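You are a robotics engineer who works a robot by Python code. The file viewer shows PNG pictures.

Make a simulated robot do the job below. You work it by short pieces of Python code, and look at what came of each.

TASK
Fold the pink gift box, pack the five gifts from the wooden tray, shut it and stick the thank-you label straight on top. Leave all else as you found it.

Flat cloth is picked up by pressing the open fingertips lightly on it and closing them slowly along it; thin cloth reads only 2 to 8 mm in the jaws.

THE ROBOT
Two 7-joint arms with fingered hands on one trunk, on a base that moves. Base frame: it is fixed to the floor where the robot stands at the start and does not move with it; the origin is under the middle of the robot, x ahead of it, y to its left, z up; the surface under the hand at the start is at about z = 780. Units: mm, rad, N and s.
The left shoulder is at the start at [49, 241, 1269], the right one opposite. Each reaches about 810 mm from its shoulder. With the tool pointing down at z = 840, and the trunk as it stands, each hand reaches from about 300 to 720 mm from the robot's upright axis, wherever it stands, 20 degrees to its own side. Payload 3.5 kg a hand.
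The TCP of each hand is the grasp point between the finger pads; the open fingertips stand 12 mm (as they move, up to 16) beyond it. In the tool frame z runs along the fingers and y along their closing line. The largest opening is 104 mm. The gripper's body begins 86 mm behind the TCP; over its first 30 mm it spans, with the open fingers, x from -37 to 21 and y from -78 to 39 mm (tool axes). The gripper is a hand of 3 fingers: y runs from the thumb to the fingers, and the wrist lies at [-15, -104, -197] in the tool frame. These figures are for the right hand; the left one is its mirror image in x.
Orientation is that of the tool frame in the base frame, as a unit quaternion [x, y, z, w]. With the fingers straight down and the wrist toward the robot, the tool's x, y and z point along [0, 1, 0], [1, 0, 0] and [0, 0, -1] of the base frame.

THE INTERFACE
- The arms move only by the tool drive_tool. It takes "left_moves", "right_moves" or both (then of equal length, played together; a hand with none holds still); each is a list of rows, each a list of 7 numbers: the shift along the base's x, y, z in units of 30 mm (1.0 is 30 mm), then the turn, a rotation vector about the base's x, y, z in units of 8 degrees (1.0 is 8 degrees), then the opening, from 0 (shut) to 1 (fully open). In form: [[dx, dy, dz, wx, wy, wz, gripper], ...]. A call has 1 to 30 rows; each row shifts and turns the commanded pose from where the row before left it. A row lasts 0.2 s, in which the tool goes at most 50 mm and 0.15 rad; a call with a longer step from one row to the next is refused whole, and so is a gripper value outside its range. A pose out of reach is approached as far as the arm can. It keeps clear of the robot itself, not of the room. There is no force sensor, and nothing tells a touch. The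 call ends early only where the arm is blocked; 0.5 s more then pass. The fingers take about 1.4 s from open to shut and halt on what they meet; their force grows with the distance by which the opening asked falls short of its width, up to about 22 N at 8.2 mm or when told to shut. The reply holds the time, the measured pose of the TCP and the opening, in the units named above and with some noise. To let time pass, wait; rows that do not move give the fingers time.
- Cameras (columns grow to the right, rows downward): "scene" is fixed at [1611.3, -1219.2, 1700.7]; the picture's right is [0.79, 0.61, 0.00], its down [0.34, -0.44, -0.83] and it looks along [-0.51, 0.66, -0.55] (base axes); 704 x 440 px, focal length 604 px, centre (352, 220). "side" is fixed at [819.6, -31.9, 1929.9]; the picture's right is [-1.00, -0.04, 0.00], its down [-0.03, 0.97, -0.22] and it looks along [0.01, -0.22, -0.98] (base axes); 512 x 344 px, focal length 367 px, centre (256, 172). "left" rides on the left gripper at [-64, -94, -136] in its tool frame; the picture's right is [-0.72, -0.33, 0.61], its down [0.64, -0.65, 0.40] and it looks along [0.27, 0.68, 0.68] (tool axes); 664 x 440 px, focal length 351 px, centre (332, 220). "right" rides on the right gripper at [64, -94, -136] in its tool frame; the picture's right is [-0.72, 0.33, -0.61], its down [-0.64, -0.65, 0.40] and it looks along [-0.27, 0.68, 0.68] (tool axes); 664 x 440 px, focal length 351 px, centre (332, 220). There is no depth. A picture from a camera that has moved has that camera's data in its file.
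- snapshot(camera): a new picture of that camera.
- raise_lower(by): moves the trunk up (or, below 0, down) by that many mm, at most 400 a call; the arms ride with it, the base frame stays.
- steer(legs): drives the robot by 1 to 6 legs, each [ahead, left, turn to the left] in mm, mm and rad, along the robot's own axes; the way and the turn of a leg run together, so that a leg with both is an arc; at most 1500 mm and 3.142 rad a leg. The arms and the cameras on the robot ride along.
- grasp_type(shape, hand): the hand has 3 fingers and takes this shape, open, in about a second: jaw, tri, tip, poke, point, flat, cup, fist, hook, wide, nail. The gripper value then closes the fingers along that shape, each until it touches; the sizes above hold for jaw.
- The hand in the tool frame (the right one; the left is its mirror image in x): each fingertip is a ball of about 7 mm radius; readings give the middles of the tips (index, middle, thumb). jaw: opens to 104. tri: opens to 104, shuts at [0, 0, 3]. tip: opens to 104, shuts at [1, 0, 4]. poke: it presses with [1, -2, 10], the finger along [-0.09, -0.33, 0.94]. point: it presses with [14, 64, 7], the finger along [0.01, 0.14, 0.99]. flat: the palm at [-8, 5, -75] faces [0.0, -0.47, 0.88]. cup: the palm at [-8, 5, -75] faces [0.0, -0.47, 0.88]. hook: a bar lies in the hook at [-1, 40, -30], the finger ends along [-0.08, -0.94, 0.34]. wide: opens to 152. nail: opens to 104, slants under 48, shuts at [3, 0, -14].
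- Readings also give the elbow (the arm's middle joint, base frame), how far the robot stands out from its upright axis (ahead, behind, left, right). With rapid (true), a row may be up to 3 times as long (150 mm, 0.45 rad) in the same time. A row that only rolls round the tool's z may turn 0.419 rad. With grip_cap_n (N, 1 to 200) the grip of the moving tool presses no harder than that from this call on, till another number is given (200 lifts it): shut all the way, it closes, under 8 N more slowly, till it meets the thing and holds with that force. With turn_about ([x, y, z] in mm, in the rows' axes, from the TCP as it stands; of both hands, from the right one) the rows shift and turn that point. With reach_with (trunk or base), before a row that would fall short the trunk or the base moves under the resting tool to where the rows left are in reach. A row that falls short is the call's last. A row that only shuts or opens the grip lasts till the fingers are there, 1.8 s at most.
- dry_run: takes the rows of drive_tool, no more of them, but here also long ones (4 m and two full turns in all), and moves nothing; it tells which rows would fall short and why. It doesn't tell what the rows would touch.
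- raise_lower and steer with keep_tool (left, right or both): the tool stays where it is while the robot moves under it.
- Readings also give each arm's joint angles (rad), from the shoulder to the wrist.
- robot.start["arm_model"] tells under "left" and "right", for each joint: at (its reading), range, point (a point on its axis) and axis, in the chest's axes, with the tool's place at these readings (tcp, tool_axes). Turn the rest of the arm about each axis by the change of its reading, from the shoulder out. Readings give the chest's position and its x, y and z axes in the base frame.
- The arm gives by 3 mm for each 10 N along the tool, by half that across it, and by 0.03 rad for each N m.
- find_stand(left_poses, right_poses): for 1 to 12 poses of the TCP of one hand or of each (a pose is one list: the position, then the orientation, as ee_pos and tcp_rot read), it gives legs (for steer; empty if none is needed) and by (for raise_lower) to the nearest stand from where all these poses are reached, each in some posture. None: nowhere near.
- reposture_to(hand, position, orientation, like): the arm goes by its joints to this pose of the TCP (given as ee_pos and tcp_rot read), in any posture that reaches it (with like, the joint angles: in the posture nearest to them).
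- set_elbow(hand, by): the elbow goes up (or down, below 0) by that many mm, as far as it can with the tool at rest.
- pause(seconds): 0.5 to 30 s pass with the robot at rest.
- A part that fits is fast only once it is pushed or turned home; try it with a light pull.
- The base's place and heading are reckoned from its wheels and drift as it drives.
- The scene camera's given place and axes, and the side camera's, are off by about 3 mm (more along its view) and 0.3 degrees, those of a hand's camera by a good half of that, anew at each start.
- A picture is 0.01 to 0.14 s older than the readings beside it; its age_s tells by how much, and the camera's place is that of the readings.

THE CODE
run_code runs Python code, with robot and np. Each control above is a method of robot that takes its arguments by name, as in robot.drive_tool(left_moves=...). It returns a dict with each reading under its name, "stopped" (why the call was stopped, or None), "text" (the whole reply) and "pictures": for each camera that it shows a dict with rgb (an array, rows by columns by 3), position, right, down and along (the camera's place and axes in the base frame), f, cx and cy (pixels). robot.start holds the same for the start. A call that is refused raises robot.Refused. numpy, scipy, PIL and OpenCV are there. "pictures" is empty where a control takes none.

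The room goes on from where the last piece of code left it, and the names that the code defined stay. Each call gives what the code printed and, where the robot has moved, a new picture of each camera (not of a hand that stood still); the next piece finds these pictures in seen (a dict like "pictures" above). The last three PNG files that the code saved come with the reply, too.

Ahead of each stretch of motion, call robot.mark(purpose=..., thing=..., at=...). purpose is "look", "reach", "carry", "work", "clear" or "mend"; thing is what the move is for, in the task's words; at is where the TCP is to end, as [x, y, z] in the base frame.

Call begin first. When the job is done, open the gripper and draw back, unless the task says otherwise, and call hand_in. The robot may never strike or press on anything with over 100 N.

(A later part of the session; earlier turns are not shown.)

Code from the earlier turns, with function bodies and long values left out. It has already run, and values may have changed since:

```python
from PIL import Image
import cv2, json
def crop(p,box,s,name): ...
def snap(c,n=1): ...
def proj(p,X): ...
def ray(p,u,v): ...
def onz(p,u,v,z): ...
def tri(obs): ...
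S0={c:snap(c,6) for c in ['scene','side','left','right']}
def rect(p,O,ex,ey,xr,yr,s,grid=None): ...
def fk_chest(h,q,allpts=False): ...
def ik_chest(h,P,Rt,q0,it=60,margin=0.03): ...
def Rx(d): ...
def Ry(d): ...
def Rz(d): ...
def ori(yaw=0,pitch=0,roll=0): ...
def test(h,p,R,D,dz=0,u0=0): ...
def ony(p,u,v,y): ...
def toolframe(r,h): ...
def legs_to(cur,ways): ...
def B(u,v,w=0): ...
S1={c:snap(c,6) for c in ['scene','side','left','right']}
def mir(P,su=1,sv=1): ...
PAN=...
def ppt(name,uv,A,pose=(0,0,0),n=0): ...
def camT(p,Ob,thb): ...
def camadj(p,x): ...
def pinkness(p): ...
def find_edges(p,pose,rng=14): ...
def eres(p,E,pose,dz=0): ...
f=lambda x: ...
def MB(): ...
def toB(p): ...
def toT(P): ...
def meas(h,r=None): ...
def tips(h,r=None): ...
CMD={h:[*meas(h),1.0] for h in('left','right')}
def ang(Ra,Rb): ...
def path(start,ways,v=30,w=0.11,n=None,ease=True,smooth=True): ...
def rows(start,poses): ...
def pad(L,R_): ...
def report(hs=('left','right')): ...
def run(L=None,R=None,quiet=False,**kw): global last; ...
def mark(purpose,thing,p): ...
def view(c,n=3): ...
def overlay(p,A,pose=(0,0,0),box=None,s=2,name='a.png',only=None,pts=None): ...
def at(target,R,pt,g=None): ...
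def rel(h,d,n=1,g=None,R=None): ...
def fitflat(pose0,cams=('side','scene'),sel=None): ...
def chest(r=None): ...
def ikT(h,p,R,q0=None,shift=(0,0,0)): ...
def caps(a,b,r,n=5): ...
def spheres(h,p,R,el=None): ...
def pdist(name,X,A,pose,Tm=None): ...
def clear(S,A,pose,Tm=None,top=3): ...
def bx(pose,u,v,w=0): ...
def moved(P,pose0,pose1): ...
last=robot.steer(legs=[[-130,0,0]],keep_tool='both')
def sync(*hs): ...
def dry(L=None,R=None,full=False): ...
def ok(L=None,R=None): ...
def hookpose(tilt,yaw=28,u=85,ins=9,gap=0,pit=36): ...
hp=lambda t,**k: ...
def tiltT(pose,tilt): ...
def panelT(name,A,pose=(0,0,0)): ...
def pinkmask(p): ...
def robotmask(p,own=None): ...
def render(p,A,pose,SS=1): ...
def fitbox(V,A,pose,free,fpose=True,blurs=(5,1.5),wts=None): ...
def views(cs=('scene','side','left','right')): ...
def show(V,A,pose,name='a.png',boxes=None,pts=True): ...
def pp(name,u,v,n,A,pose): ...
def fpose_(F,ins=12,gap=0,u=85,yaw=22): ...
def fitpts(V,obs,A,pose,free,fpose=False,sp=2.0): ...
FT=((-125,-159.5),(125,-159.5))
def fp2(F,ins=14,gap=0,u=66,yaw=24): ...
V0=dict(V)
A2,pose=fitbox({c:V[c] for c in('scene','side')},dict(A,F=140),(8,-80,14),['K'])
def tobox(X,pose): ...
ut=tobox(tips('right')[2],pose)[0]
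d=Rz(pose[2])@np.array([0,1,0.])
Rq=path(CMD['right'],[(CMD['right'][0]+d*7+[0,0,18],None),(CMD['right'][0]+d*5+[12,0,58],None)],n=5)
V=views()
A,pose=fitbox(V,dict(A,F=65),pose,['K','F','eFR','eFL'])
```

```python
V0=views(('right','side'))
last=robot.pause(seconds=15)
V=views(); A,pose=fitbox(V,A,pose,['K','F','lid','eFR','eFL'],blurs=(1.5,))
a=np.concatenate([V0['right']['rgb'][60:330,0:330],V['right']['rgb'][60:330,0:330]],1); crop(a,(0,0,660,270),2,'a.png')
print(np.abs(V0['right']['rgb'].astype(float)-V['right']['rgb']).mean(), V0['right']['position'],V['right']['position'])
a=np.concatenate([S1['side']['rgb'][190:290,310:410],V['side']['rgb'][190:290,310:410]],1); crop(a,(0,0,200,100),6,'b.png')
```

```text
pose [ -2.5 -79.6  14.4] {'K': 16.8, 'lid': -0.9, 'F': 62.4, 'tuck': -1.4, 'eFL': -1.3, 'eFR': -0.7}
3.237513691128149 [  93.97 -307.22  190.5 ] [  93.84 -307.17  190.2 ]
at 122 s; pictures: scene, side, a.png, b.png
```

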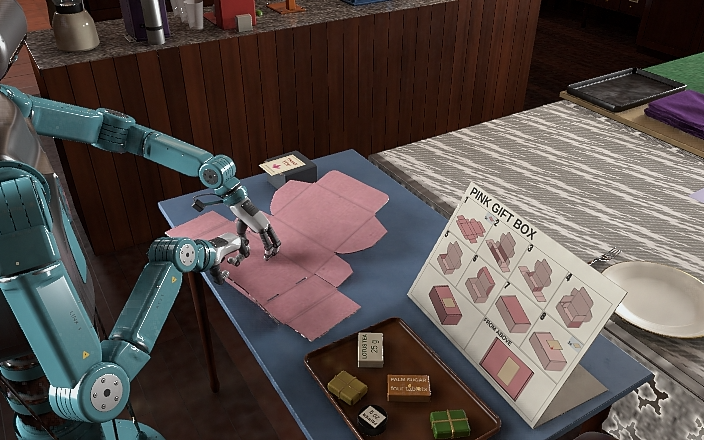

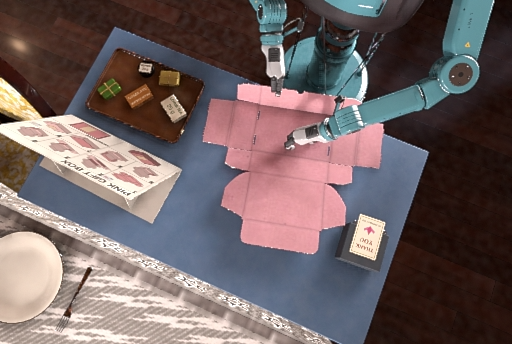

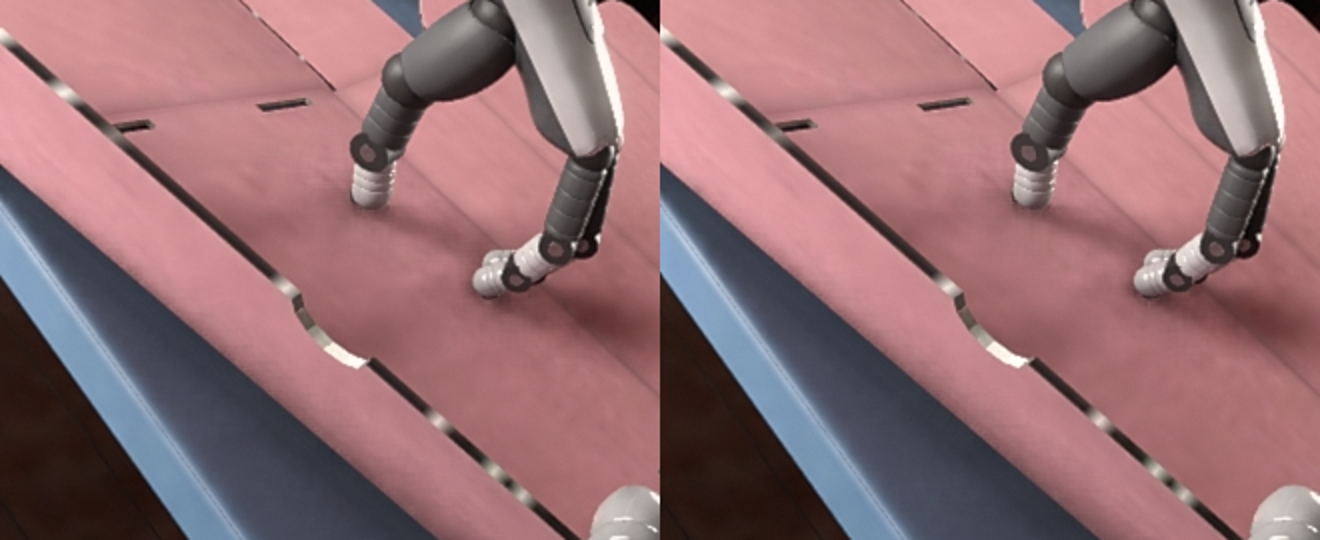

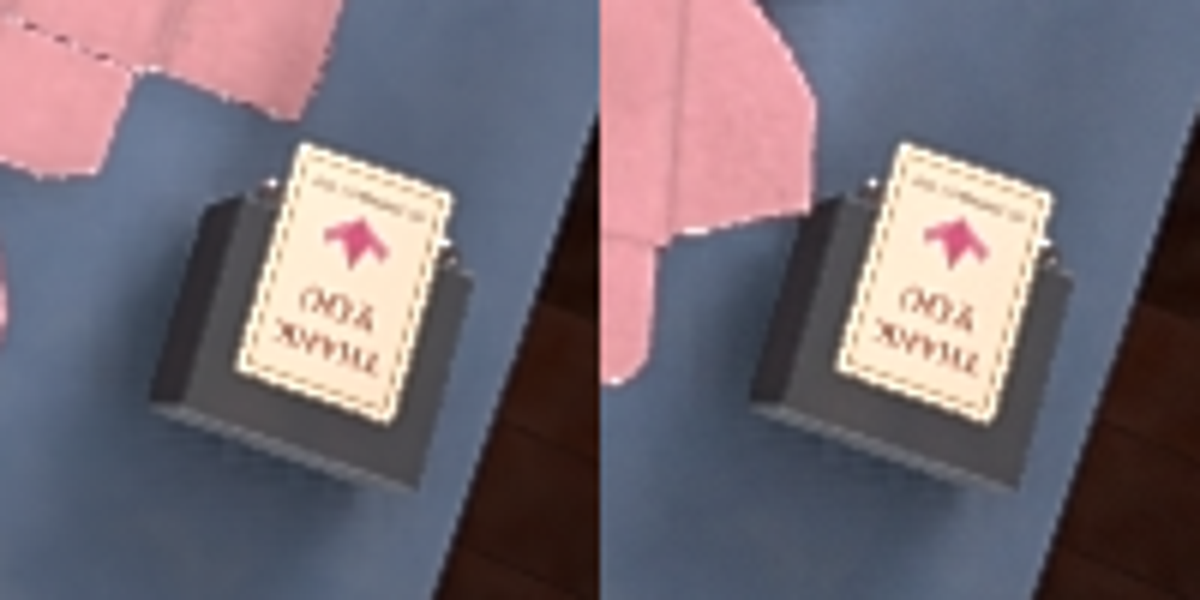

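```python
sync('right'); CMD['left'][0]=CMD['left'][0]+[3,1.5,1.2]
def TT(g): return [0,-(52*g+7.7),3.0]
def orb(yaw,pitch=0,roll=0): return Rz(pose[2])@ori(yaw,pitch,roll)
def thumb(name,u,v,AA,R,g=0.5,off=9.5,d=(0,0,0)): return at(pp(name,u,v,-off,AA,pose)+Rz(pose[2])@np.array(d,float),R,TT(g),g)
def ear_front(s):
    n='eF'+('R' if s>0 else 'L'); W=[]
    f=lambda e,F,yaw,pit,**k:thumb(n,s*180,-136,{'F':F,n:e},orb(s*yaw,pit),**k)
    pre=[f(0,63,35,25,d=(s*8,-22,42)),f(0,63,35,25,d=(s*3,-12,3))]
    arc=[f(0,63,35,25),f(12,70,40,25),f(35,74,48,24),f(60,72,58,22),f(85,67,68,20),f(105,62,76,18),f(122,58,80,18)]
    return pre,arc
def ear_back(s,K0):
    n='eK'+('R' if s>0 else 'L')
    f=lambda e,K,yaw,pit,t=66,**k:thumb(n,s*(125.5+t),134,{'K':K,n:e},orb(s*yaw,pit),**k)
    a=f(0,K0,78,42,t=97); a[0][2]+=9.5-(a[0]+a[1]@TT(.5))[2]
    b=f(0,K0,78,42,t=76); b[0][2]+=9.5-(b[0]+b[1]@TT(.5))[2]
    pre=[(a[0]+[s*2,0,45],a[1],.5),a,b]
    arc=[f(8,K0+3,78,42,t=68),f(25,K0+6,78,40,t=62),f(50,K0+6,78,34,t=58),f(75,K0+3,78,27,t=56),f(98,K0,78,21,t=55),f(118,K0-2,78,16,t=55)]
    return pre,arc
def chk(h,Ps,AA,step=3,skip=()):
    q=None; worst=(1e9,)
    for P in Ps[::step]+[Ps[-1]]:
        q,e,er,el=ikT(h,P[0],P[1],q); c=clear(spheres(h,P[0],P[1],el),AA,pose,top=1)[0]
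        if c[1][0]<worst[0]: worst=(c[1][0],c[0],c[1][1])
    return worst
Ra=orb(72); pa=bx(pose,62,8,7.5)
Rp=path(CMD['right'],[(CMD['right'][0]+[0,25,25],None,.7),(pa+[0,-10,62],Ra,1.0),(pa+[0,0,10],Ra,1.0)],v=24); Rp+=path(Rp[-1],[(pa,None)],n=2)
pre,arc=ear_front(-1)
Lp=path(CMD['left'],[(CMD['left'][0]+[-6,0,60],None),(CMD['left'][0]+[-50,-60,100],orb(-55,12))]+pre,v=26)
Lq=path(Lp[-1],arc,v=14)
pre2,arc2=ear_back(-1,17)
Lr=path(Lq[-1],[(Lq[-1][0]+Rz(pose[2])@[-45,12,12],None)]+pre2,v=26); Ls=path(Lr[-1],arc2,v=14)
print(chk('right',Rp,A),chk('left',Lp,A),chk('left',Lr+Ls,dict(A,eFL=52)))
dry(Lp+Lq,Rp); dry(Lp+Lq+Lr+Ls,Rp)
print([(P[0]+P[1]@TT(.5)).round() for P in pre+arc+pre2+arc2])
```

```text
(53, 'thenar', 'base') (43, 'thenar', 'eFL') (43, 'thenar', 'eFL')
dry 26 every row is in reach
dry 52 left hand would fall short: row 23, 24 (row 23: the arm is stretched; short by 19.0 mm and 0.0 rad; another posture of the arm reaches the last pose; with reach_with the robot looks for a place from which the rows are in reach)
[array([-151., -259.,   87.]), array([-148., -248.,   48.]), array([-148., -235.,   45.]), array([-153., -220.,   53.]), array([-154., -195.,   60.]), array([-144., -176.,   66.]), array([-125., -166.,   72.]), array([-105., -166.,   75.]), array([ -87., -170.,   74.]), array([-253.,   -4.,   54.]), array([-251.,   -4.,   10.]), array([-231.,    1.,   10.]), array([-223.,   -1.,   19.]), array([-213.,   -6.,   38.]), array([-196.,  -10.,   57.]), array([-175.,   -7.,   67.]), array([-154.,    1.,   70.]), array([-137.,    8.,   66.])]
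at 122 s; pictures: scene, side
```

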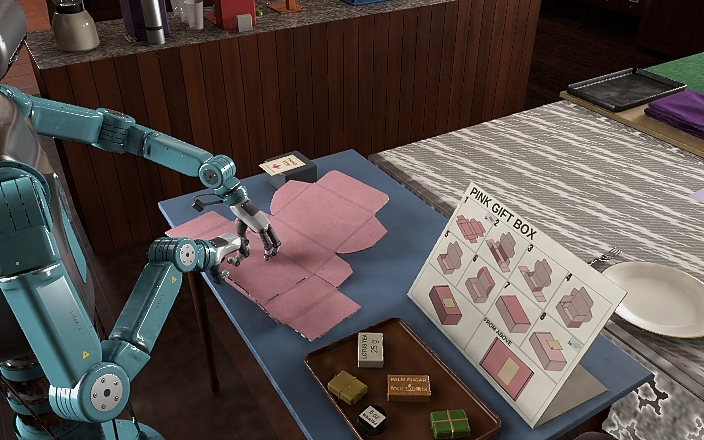

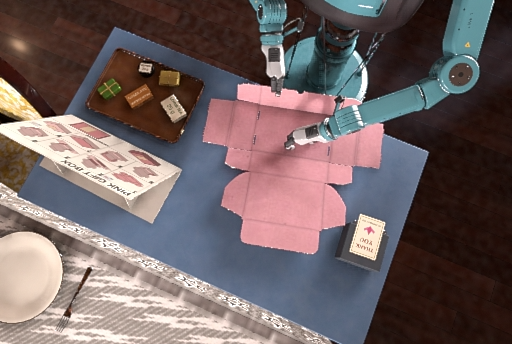

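```python
mark('reach','pink gift box left front ear',Lp[-1][0])
last=robot.grasp_type(shape='jaw',hand='right'); CMD['right'][2]=1.0
Rp=path(CMD['right'],[(CMD['right'][0]+[0,25,25],None),(pa+[0,-10,62],Ra,1.0),(pa+[0,0,10],Ra,1.0)],v=24); Rp+=path(Rp[-1],[(pa,None)],n=2)
Rp=[CMD['right']]*2+Rp
if ok(Lp,Rp) and run(Lp,Rp):
    e=meas('right')[0][2]-CMD['right'][0][2]
    if e<5: run(None,rel('right',[0,0,e-6]))
    mark('work','pink gift box left front ear',Lq[-1][0]); run(Lq)
V=views(('scene','side','right')); A,pose=fitbox(V,dict(A,eFL=115),pose,['F','eFL']); show(V,A,pose)
```

```text
dry 21 every row is in reach
left p [-140.1 -222.2   63.5] err [-2.1 -1.9 -1.7] rot [-0.1  0.  -0.3] w 52.0 q [ 0.35  0.92 -1.19  2.31 -0.47 -0.94  1.28]
   tips [[-123.3, -194.5, 73.5], [-139.0, -188.9, 73.8], [-150.5, -249.6, 46.4]] tool [[-5.8, 33.1, 4.4], [10.9, 32.9, 3.9], [-0.1, -33.8, 3.1]] elb [-474. -484.  241.]
right p [ 54.3 -57.   16.2] err [-1.3 -0.5  8.7] rot [-0.4 -1.4 -1.3] w 91.7 q [ 0.95  0.24 -0.87  0.99  1.28 -1.19 -1.07]
   tips [[1.2, -58.4, 11.4], [-3.6, -40.7, 11.2], [115.8, -64.2, 17.6]] tool [[5.9, 52.9, 3.5], [-11.3, 59.2, 3.5], [1.9, -61.9, 0.1]] elb [ 278. -294.  252.]
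left p [ -60.7 -160.3   86.4] err [-1.7 -2.8 -1.2] rot [ 0.3  0.1 -0.2] w 52.0 q [ 1.44  0.76 -1.95  1.91  0.7  -0.19  0.54]
   tips [[-28.3, -152.2, 92.5], [-35.5, -137.1, 93.0], [-89.1, -173.1, 73.0]] tool [[-5.8, 33.1, 4.4], [10.9, 32.9, 3.9], [-0.1, -33.8, 3.1]] elb [-439. -316.  370.]
pose [ 41.9 -30.2  24.3] {'K': 16.8, 'lid': -0.9, 'F': 56.9, 'tuck': -1.4, 'eFL': 112.1, 'eFR': -0.7}
at 134 s; pictures: scene, right, left, side, a.png, r.png
```

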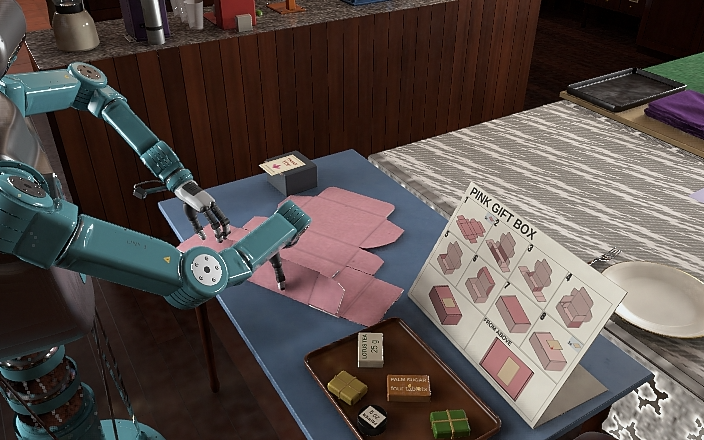

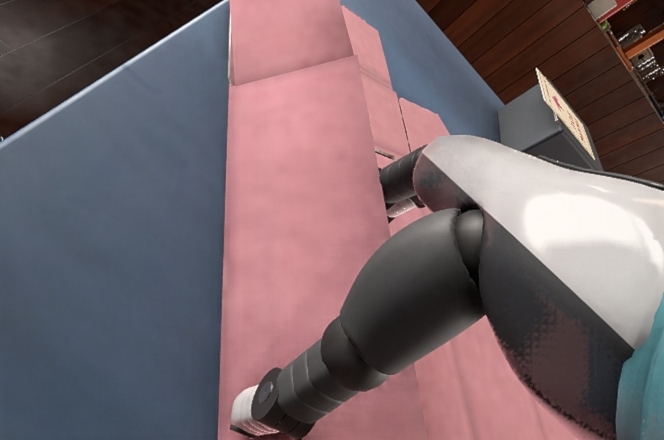

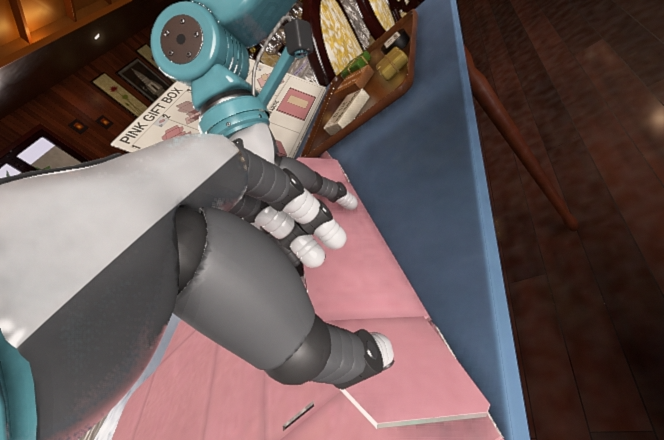

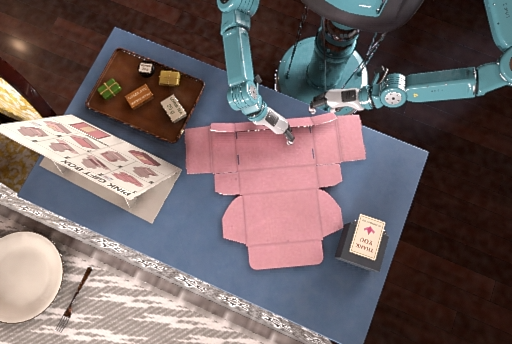

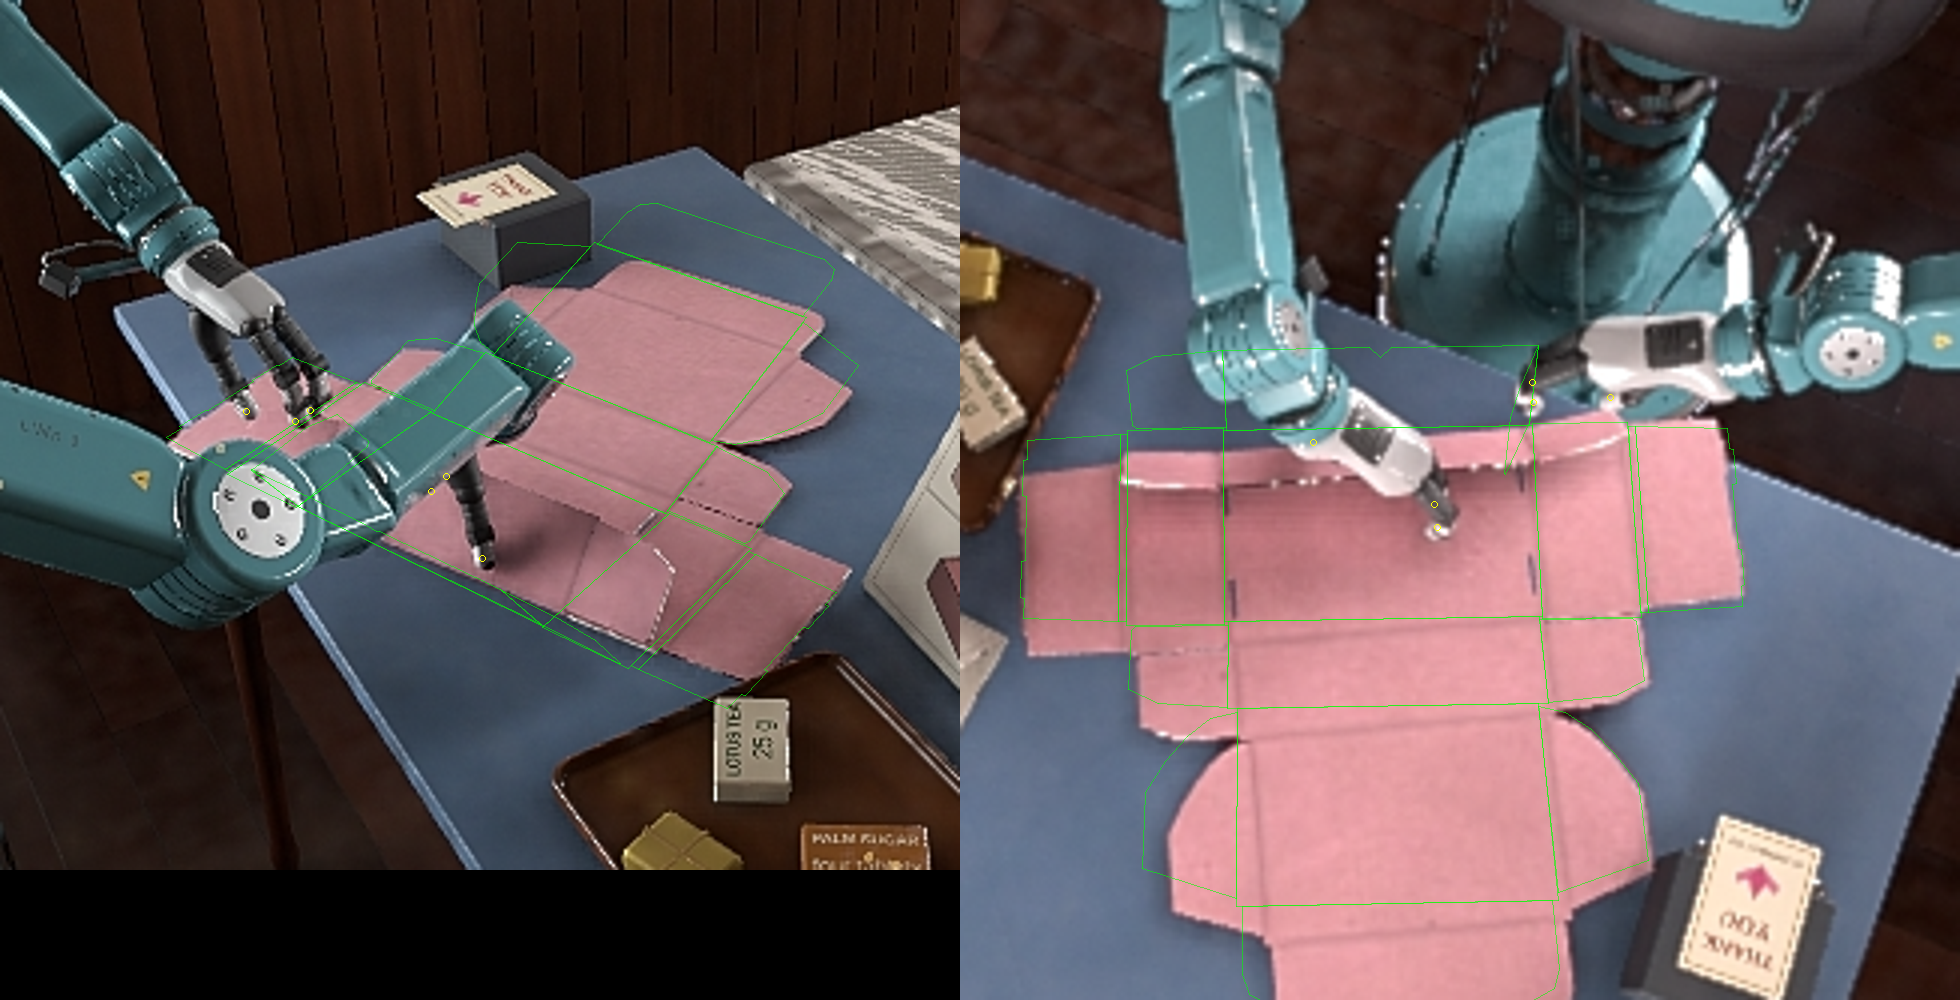

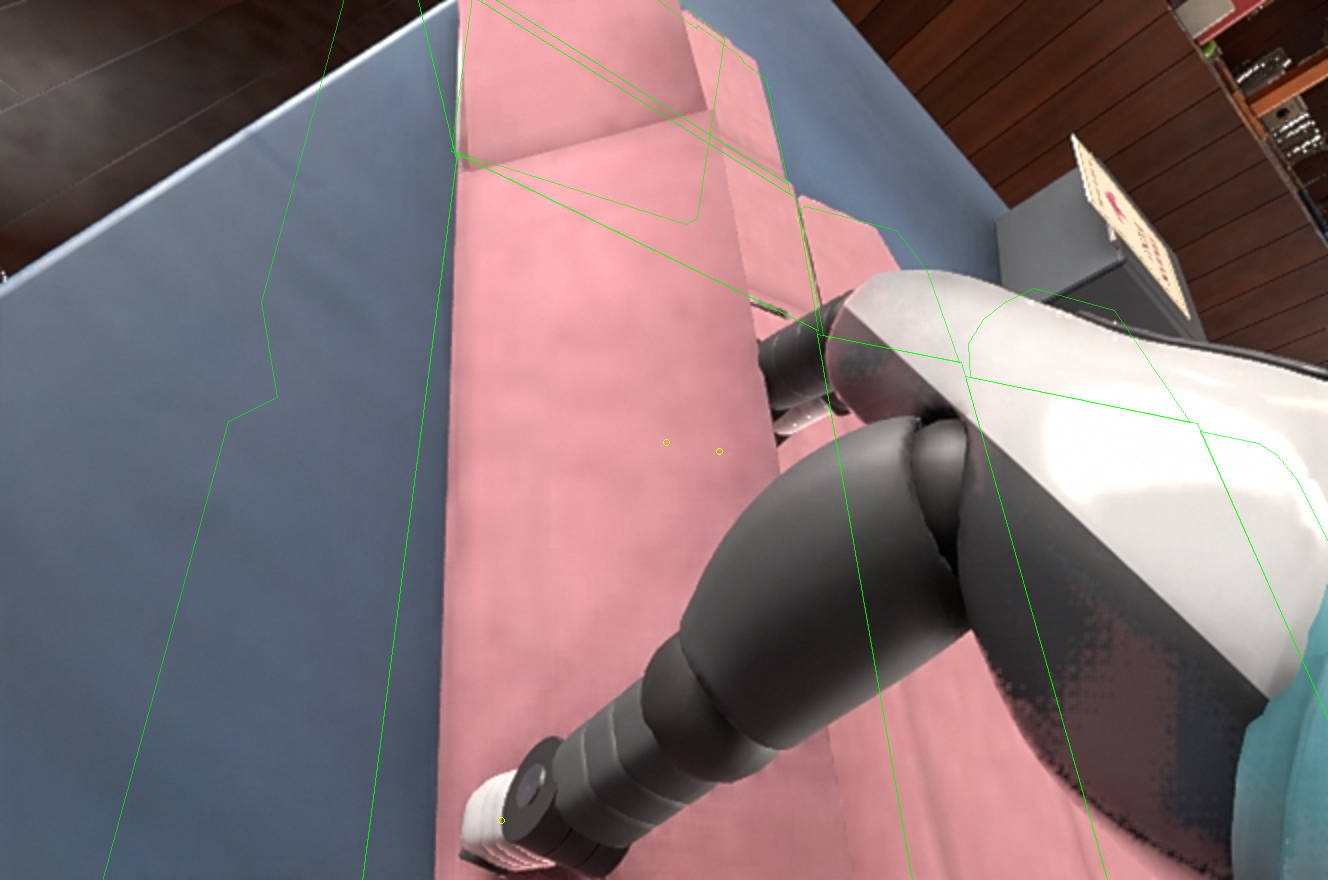

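```python
A,pose=fitbox(V,dict(A,F=140,eFL=-15,eFR=-5,K=12),(38,-15,28),['K','lid'])
show({c:V[c] for c in('scene','side')},A,pose)
def cmp0(V,name='b.png'):
    a=Image.fromarray(np.concatenate([S1['side']['rgb'][20:280,60:420],V['side']['rgb'][20:280,60:420]],1)); 
    d=np.abs(S1['side']['rgb'].astype(int)-V['side']['rgb']).sum(2).clip(0,255).astype(np.uint8)
    e=np.abs(S0['scene']['rgb'].astype(int)-V['scene']['rgb']).sum(2).clip(0,255).astype(np.uint8)
    Image.fromarray(np.concatenate([d[20:330,0:430],e[130:440,240:660]],1)).resize((1275,465)).save(name)
cmp0(V)
print([tobox(t,pose).round() for t in tips('right')],[tobox(t,pose).round() for t in tips('left')])
```

```text
pose [ 39.8 -19.9  28.3] {'K': 4.2, 'lid': -4.0, 'F': 140.0, 'tuck': -1.4, 'eFL': -15.0, 'eFR': -5.0}
[array([-47., -19.,  10.]), array([-47.,   1.,  11.]), array([ 46., -77.,  19.])] [array([-123.,  -84.,   92.]), array([-122.,  -68.,   93.]), array([-186.,  -74.,   73.])]
at 134 s; pictures: a.png, b.png
```

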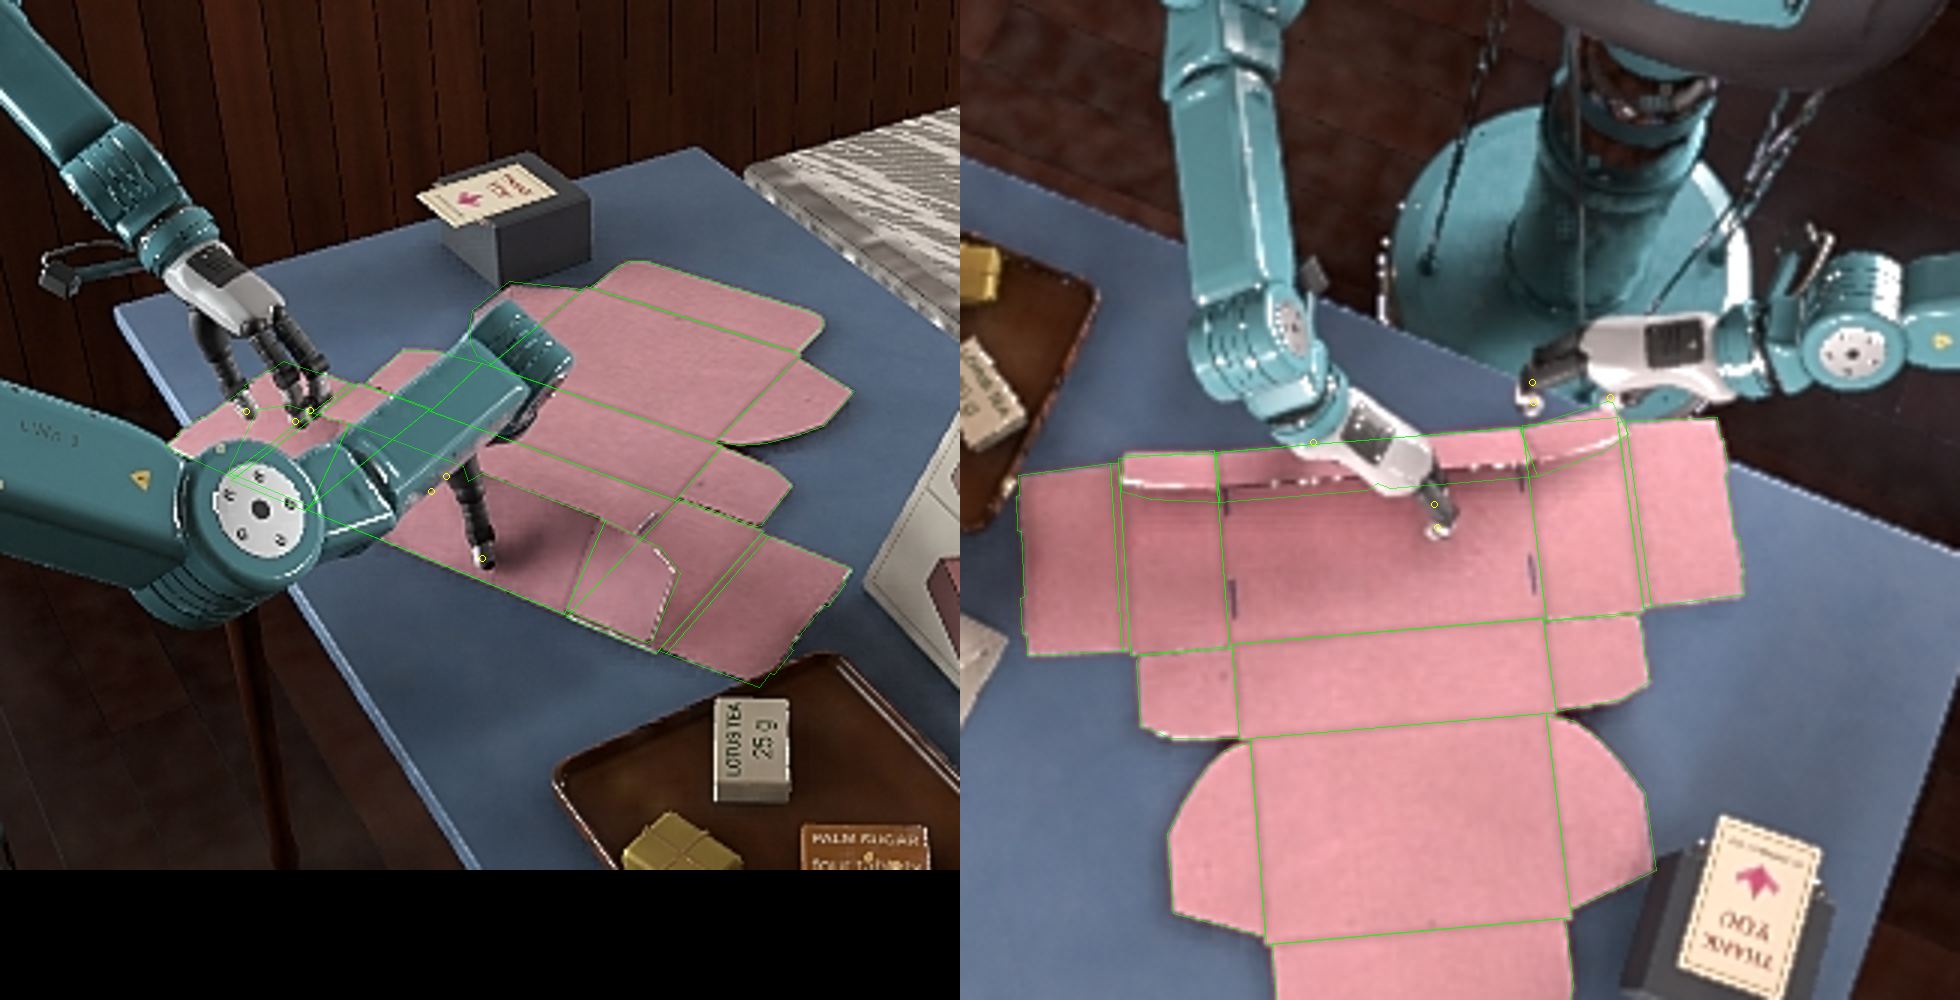

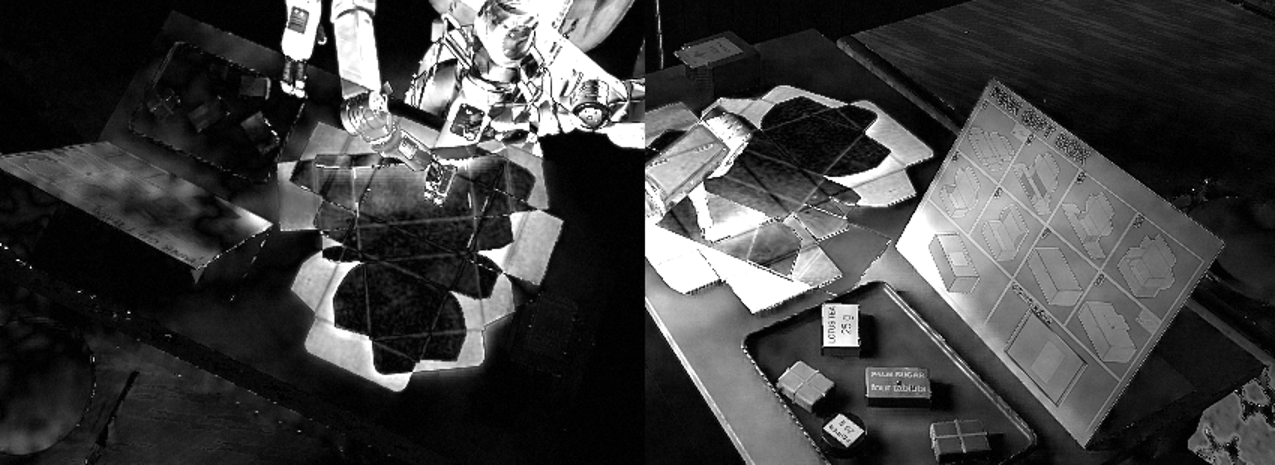

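```python
SHAPE={'left':'jaw','right':'jaw'}
def fingers(h,g):
    m=np.array([1 if h=='right' else -1,1,1]); y=52*g+7; S=[]
    for x0,x1 in((6,8),(-11,-14)):
        tip=np.array([x0,y,4.]); dip=np.array([x0,y+np.interp(g,[0,.5,1],[18,15,6]),np.interp(g,[0,.5,1],[2,-3,-12])]); pip=np.array([(x0+x1)/2,np.interp(g,[0,.5,1],[40,56,62]),np.interp(g,[0,.5,1],[-17,-25,-36])]); mcp=np.array([x1,25,-64.])
        S+=[('fing',c*m,r) for a,b,r in((tip,dip,7.5),(dip,pip,8.5),(pip,mcp,9.5)) for c,r in caps(a,b,r,3)]
    tip=np.array([0,-y-.7,3.]); ip=np.array([2,np.interp(g,[0,.5,1],[-15,-34,-52]),-17.]); mp=np.array([7,np.interp(g,[0,.5,1],[-25,-32,-38]),-50.])
    S+=[('thumb',c*m,r) for a,b,r in((tip,ip,8.5),(ip,mp,10.5)) for c,r in caps(a,b,r,4)]
    return S
def allsph(h,P,el=None): return spheres(h,P[0],P[1],el)+[(k,P[0]+P[1]@c,r) for k,c,r in fingers(h,P[2])]
OBST={'block':([-372,128,0],[-255,240,72]),'label':([-375,88,66],[-283,212,76]),'tray':([322,-150,0],[660,135,24]),'card':([280,175,0],[700,375,280])}
def chk(h,Ps,AA,ps=None,ik=True,show_=4):
    "smallest clearance of each part along a path (dense)"
    ps=pose if ps is None else ps; q=None; o={}; prev=CMD[h] if False else Ps[0]; maxe=0
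    PT={n:panelT(n,AA,ps) for n in PAN}
    for i,P in enumerate(Ps):
        el=None
        if ik and (i%3==0 or i==len(Ps)-1): q,e,er,el=ikT(h,P[0],P[1],q); maxe=max(maxe,e)
        for Q in ([((P[0]+prev[0])/2,P[1],P[2]),P] if i else [P]):
          for k,c,r in allsph(h,Q,el):
            best=(1e9,'')
            for n,(R,t) in PT.items():
                l=R.T@(c-t)
                if abs(l[2])-r>40: continue
                d=np.hypot(max(-cv2.pointPolygonTest(np.float32(PAN[n][3]),(float(l[0]),float(l[1])),True),0),l[2])-r-1
                best=min(best,(d,n))
            for n,(a,b) in list(OBST.items())+[('table',([-422,-190,-60],[740,470,-1]))]:
                best=min(best,(np.linalg.norm(c-np.clip(c,a,b))-r,n))
            key=(k,best[1])
            if best[0]<o.get(key,(30,))[0]: o[key]=(round(best[0]),i)
        prev=P
    print(' chk',h,len(Ps),'ikerr',round(maxe),[(k[0],k[1],v[0],'@%d'%v[1]) for k,v in sorted(o.items(),key=lambda x:x[1][0])[:show_+2]])
def about(P,c,M): return (c+M@(P[0]-c),M@P[1],P[2])
sync('left')
Lp=path(CMD['left'],[(CMD['left'][0]+[-15,-5,40],None),(CMD['left'][0]+[-110,-20,60],ori(-35,18))],n=7)
c=tips('right')[:2].mean(0)
Rp=[CMD['right']]*2+path(CMD['right'],[(lambda P:(P[0]+[0,0,3*a/30],P[1],1.0))(about(CMD['right'],c,Rz(-a))) for a in(10,20,30)],n=6)
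if ok(Lp,Rp):
    mark('mend','pink gift box',Rp[-1][0]); run(Lp,Rp)
V=views(('scene','side')); A,pose=fitbox(V,dict(A,F=70,eFL=0,eFR=0),pose,['K','lid','F']); show(V,A,pose)
print([tobox(t,pose).round() for t in tips('right')])
```

```text
dry 8 every row is in reach
left p [-169.6 -178.7  144.3] err [ 1.1  1.7 -2.1] rot [-0.1 -0.2 -0.1] w 52.0 q [ 1.15  1.19 -1.56  2.36  0.27 -0.68  1.05]
   tips [[-146.0, -155.1, 150.4], [-159.9, -145.8, 150.7], [-187.4, -204.2, 130.9]] tool [[-5.8, 33.1, 4.4], [10.9, 32.9, 3.9], [-0.1, -33.8, 3.1]] elb [-520. -419.  365.]
right p [ 44.9 -82.6  12.6] err [-0.4 -0.4  2.1] rot [0.7 0.8 0.5] w 91.4 q [ 0.73  0.37 -0.86  1.46  0.87 -1.   -0.3 ]
   tips [[-3.5, -58.7, 9.6], [1.5, -40.7, 10.2], [91.4, -114.6, 10.1]] tool [[6.4, 53.5, 4.0], [-11.3, 59.2, 3.5], [1.3, -56.5, 1.5]] elb [ 319. -347.  212.]
pose [ 39.4 -19.   28.2] {'K': 3.9, 'lid': -3.6, 'F': 89.1, 'tuck': -1.4, 'eFL': 0.0, 'eFR': 0.0}
[array([-57., -15.,  10.]), array([-44.,  -1.,  10.]), array([   1., -109.,   10.])]
at 141 s; pictures: scene, right, left, side, a.png
```

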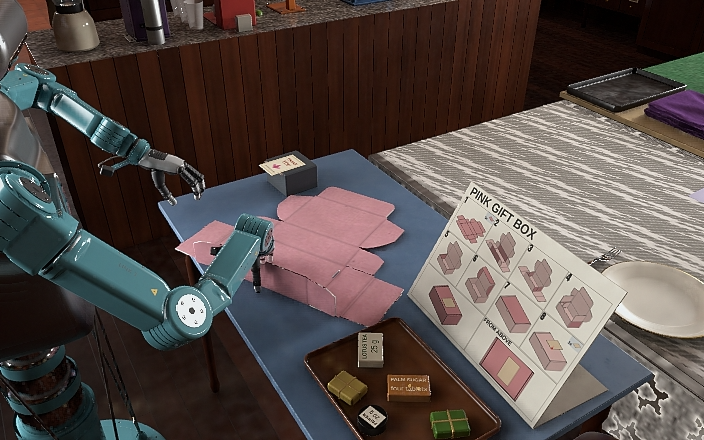

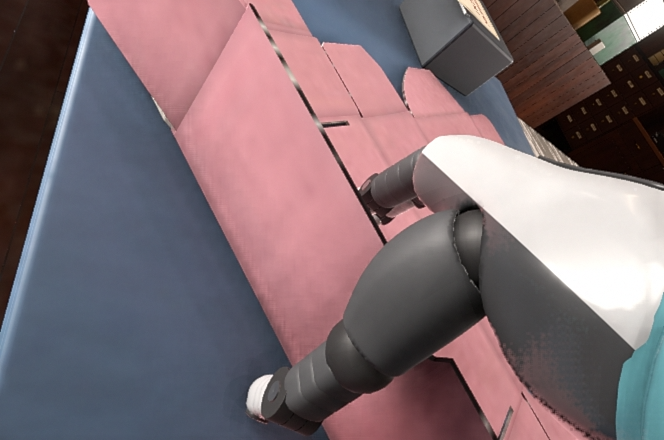

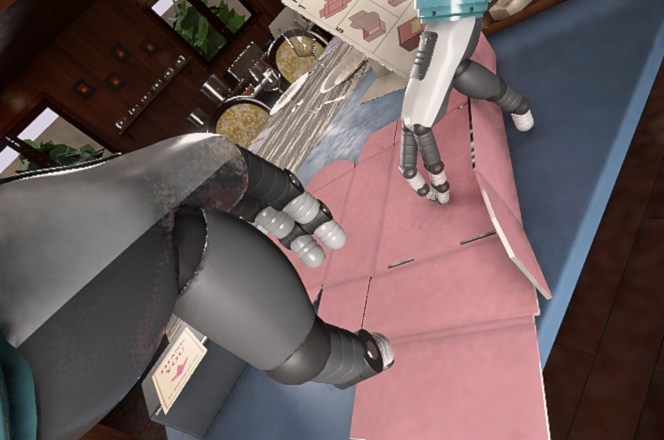

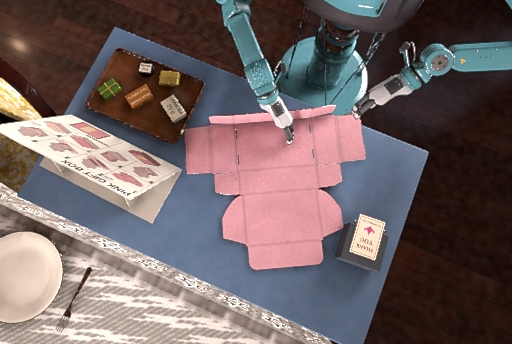

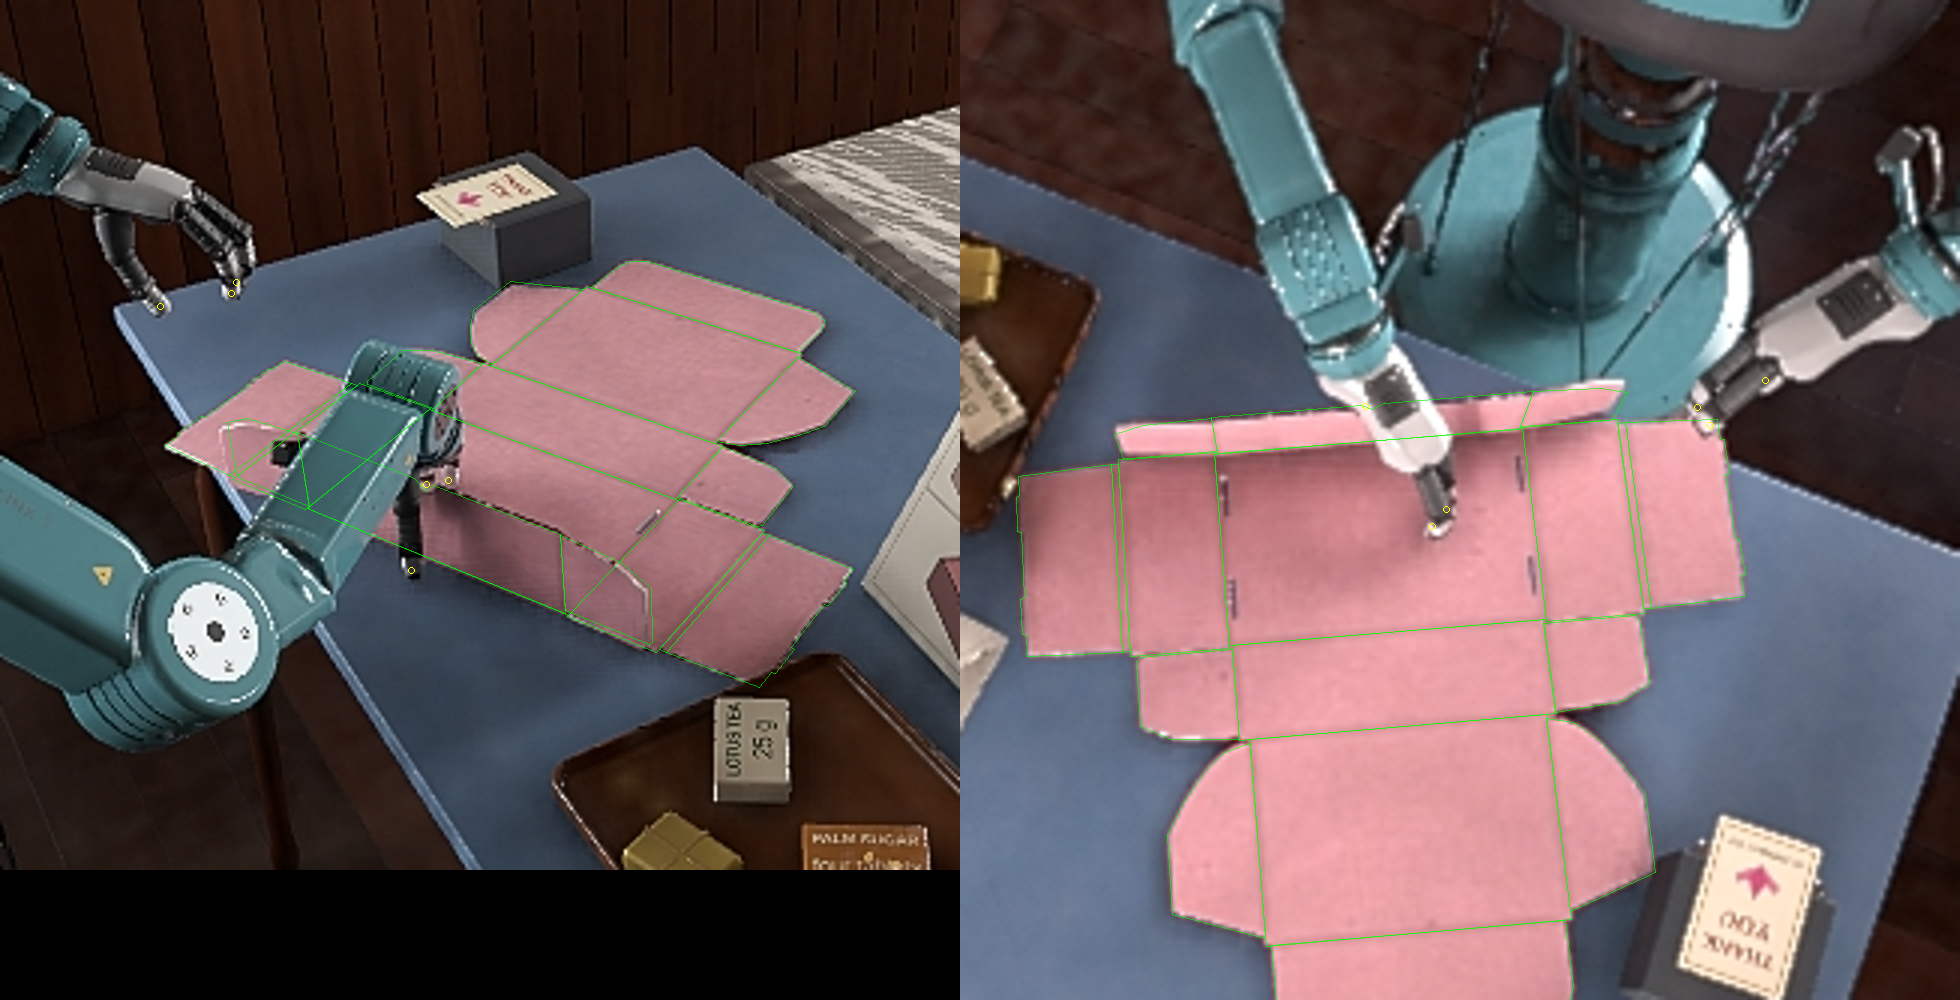

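```python
sync('right')
Rg=orb(0,14); pg=bx(pose,30,-97,62)
Rp=path(CMD['right'],[(CMD['right'][0]+Rz(pose[2])@[8,-12,22],None),(pg,Rg,0.7)],n=7)
chk('right',Rp,dict(A,F=70))
if ok(None,Rp):
    mark('mend','pink gift box',Rp[-1][0]); run(None,Rp)
V=views(('scene','side','left')); A,pose=fitbox(V,dict(A,F=75),pose,['K','lid','F']); show({c:V[c] for c in('scene','side')},A,pose)
```

```text
chk right 7 ikerr 0 [('thumb', 'F', -9, '@0'), ('thenar', 'F', 1, '@0'), ('fing', 'base', 19, '@0')]
dry 7 every row is in reach
right p [111.  -91.9  59.2] err [-0.7 -1.7 -2.8] rot [-1.  -0.4  0. ] w 73.5 q [ 0.41  0.53 -0.62  1.92  0.38 -0.96  0.29]
   tips [[85.6, -57.2, 63.9], [100.2, -49.4, 64.8], [130.7, -128.3, 46.8]] tool [[5.9, 42.6, 4.9], [-10.6, 42.8, 4.0], [-0.1, -43.1, 2.9]] elb [ 368. -431.  184.]
pose [ 37.9 -17.8  28. ] {'K': 2.5, 'lid': -2.6, 'F': 74.8, 'tuck': -1.4, 'eFL': 0.0, 'eFR': 0.0}
at 146 s; pictures: scene, right, side, a.png
```

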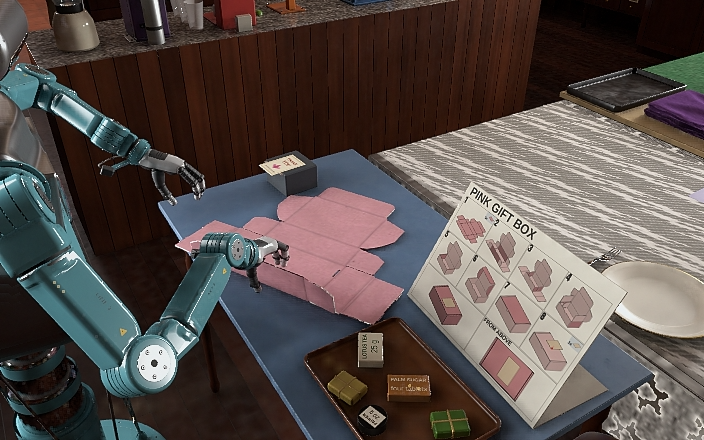

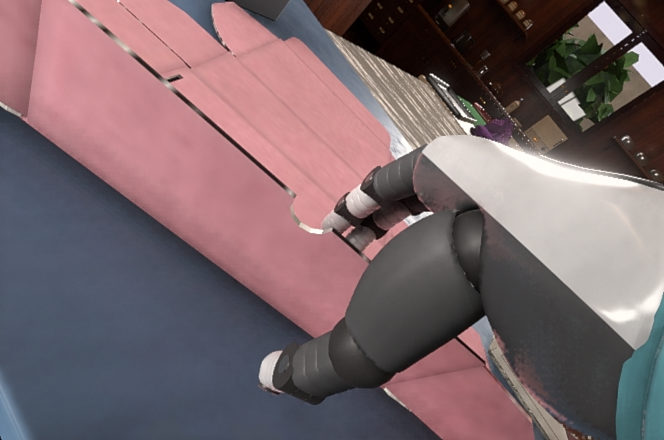

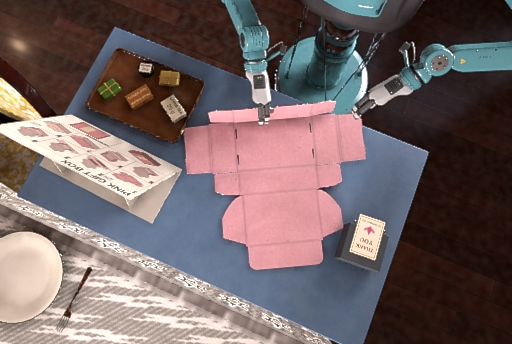

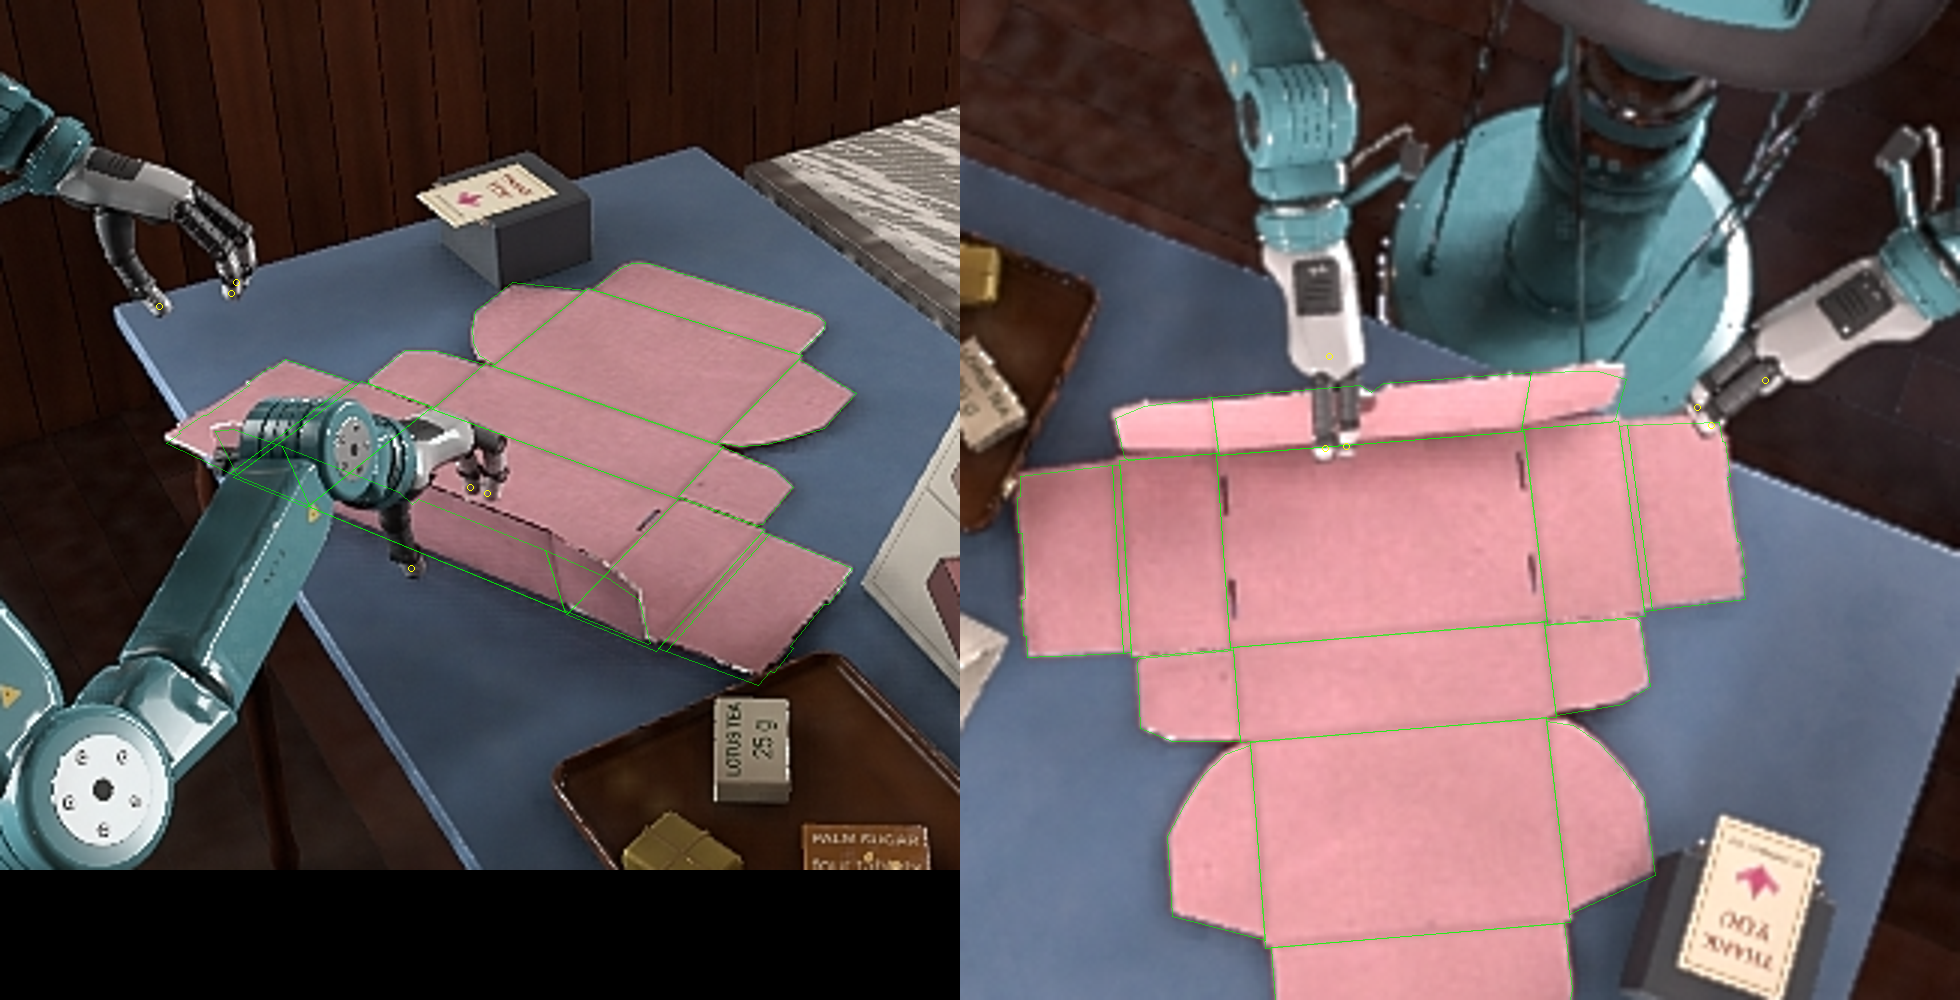

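```python
V=views(('scene','side','left','right'))
A,pose=fitbox(V,dict(A,F=75,tilt=4,K=7,eFL=-10,eFR=-3),pose,['K','lid','F','tilt','eFL','eFR']); show(V,A,pose)
```

```text
pose [ 39.9 -19.3  28.2] {'K': 6.8, 'lid': -3.2, 'F': 77.2, 'tuck': -1.4, 'eFL': -7.6, 'eFR': -5.2, 'tilt': 3.5}
at 146 s; pictures: a.png, l.png, r.png
```

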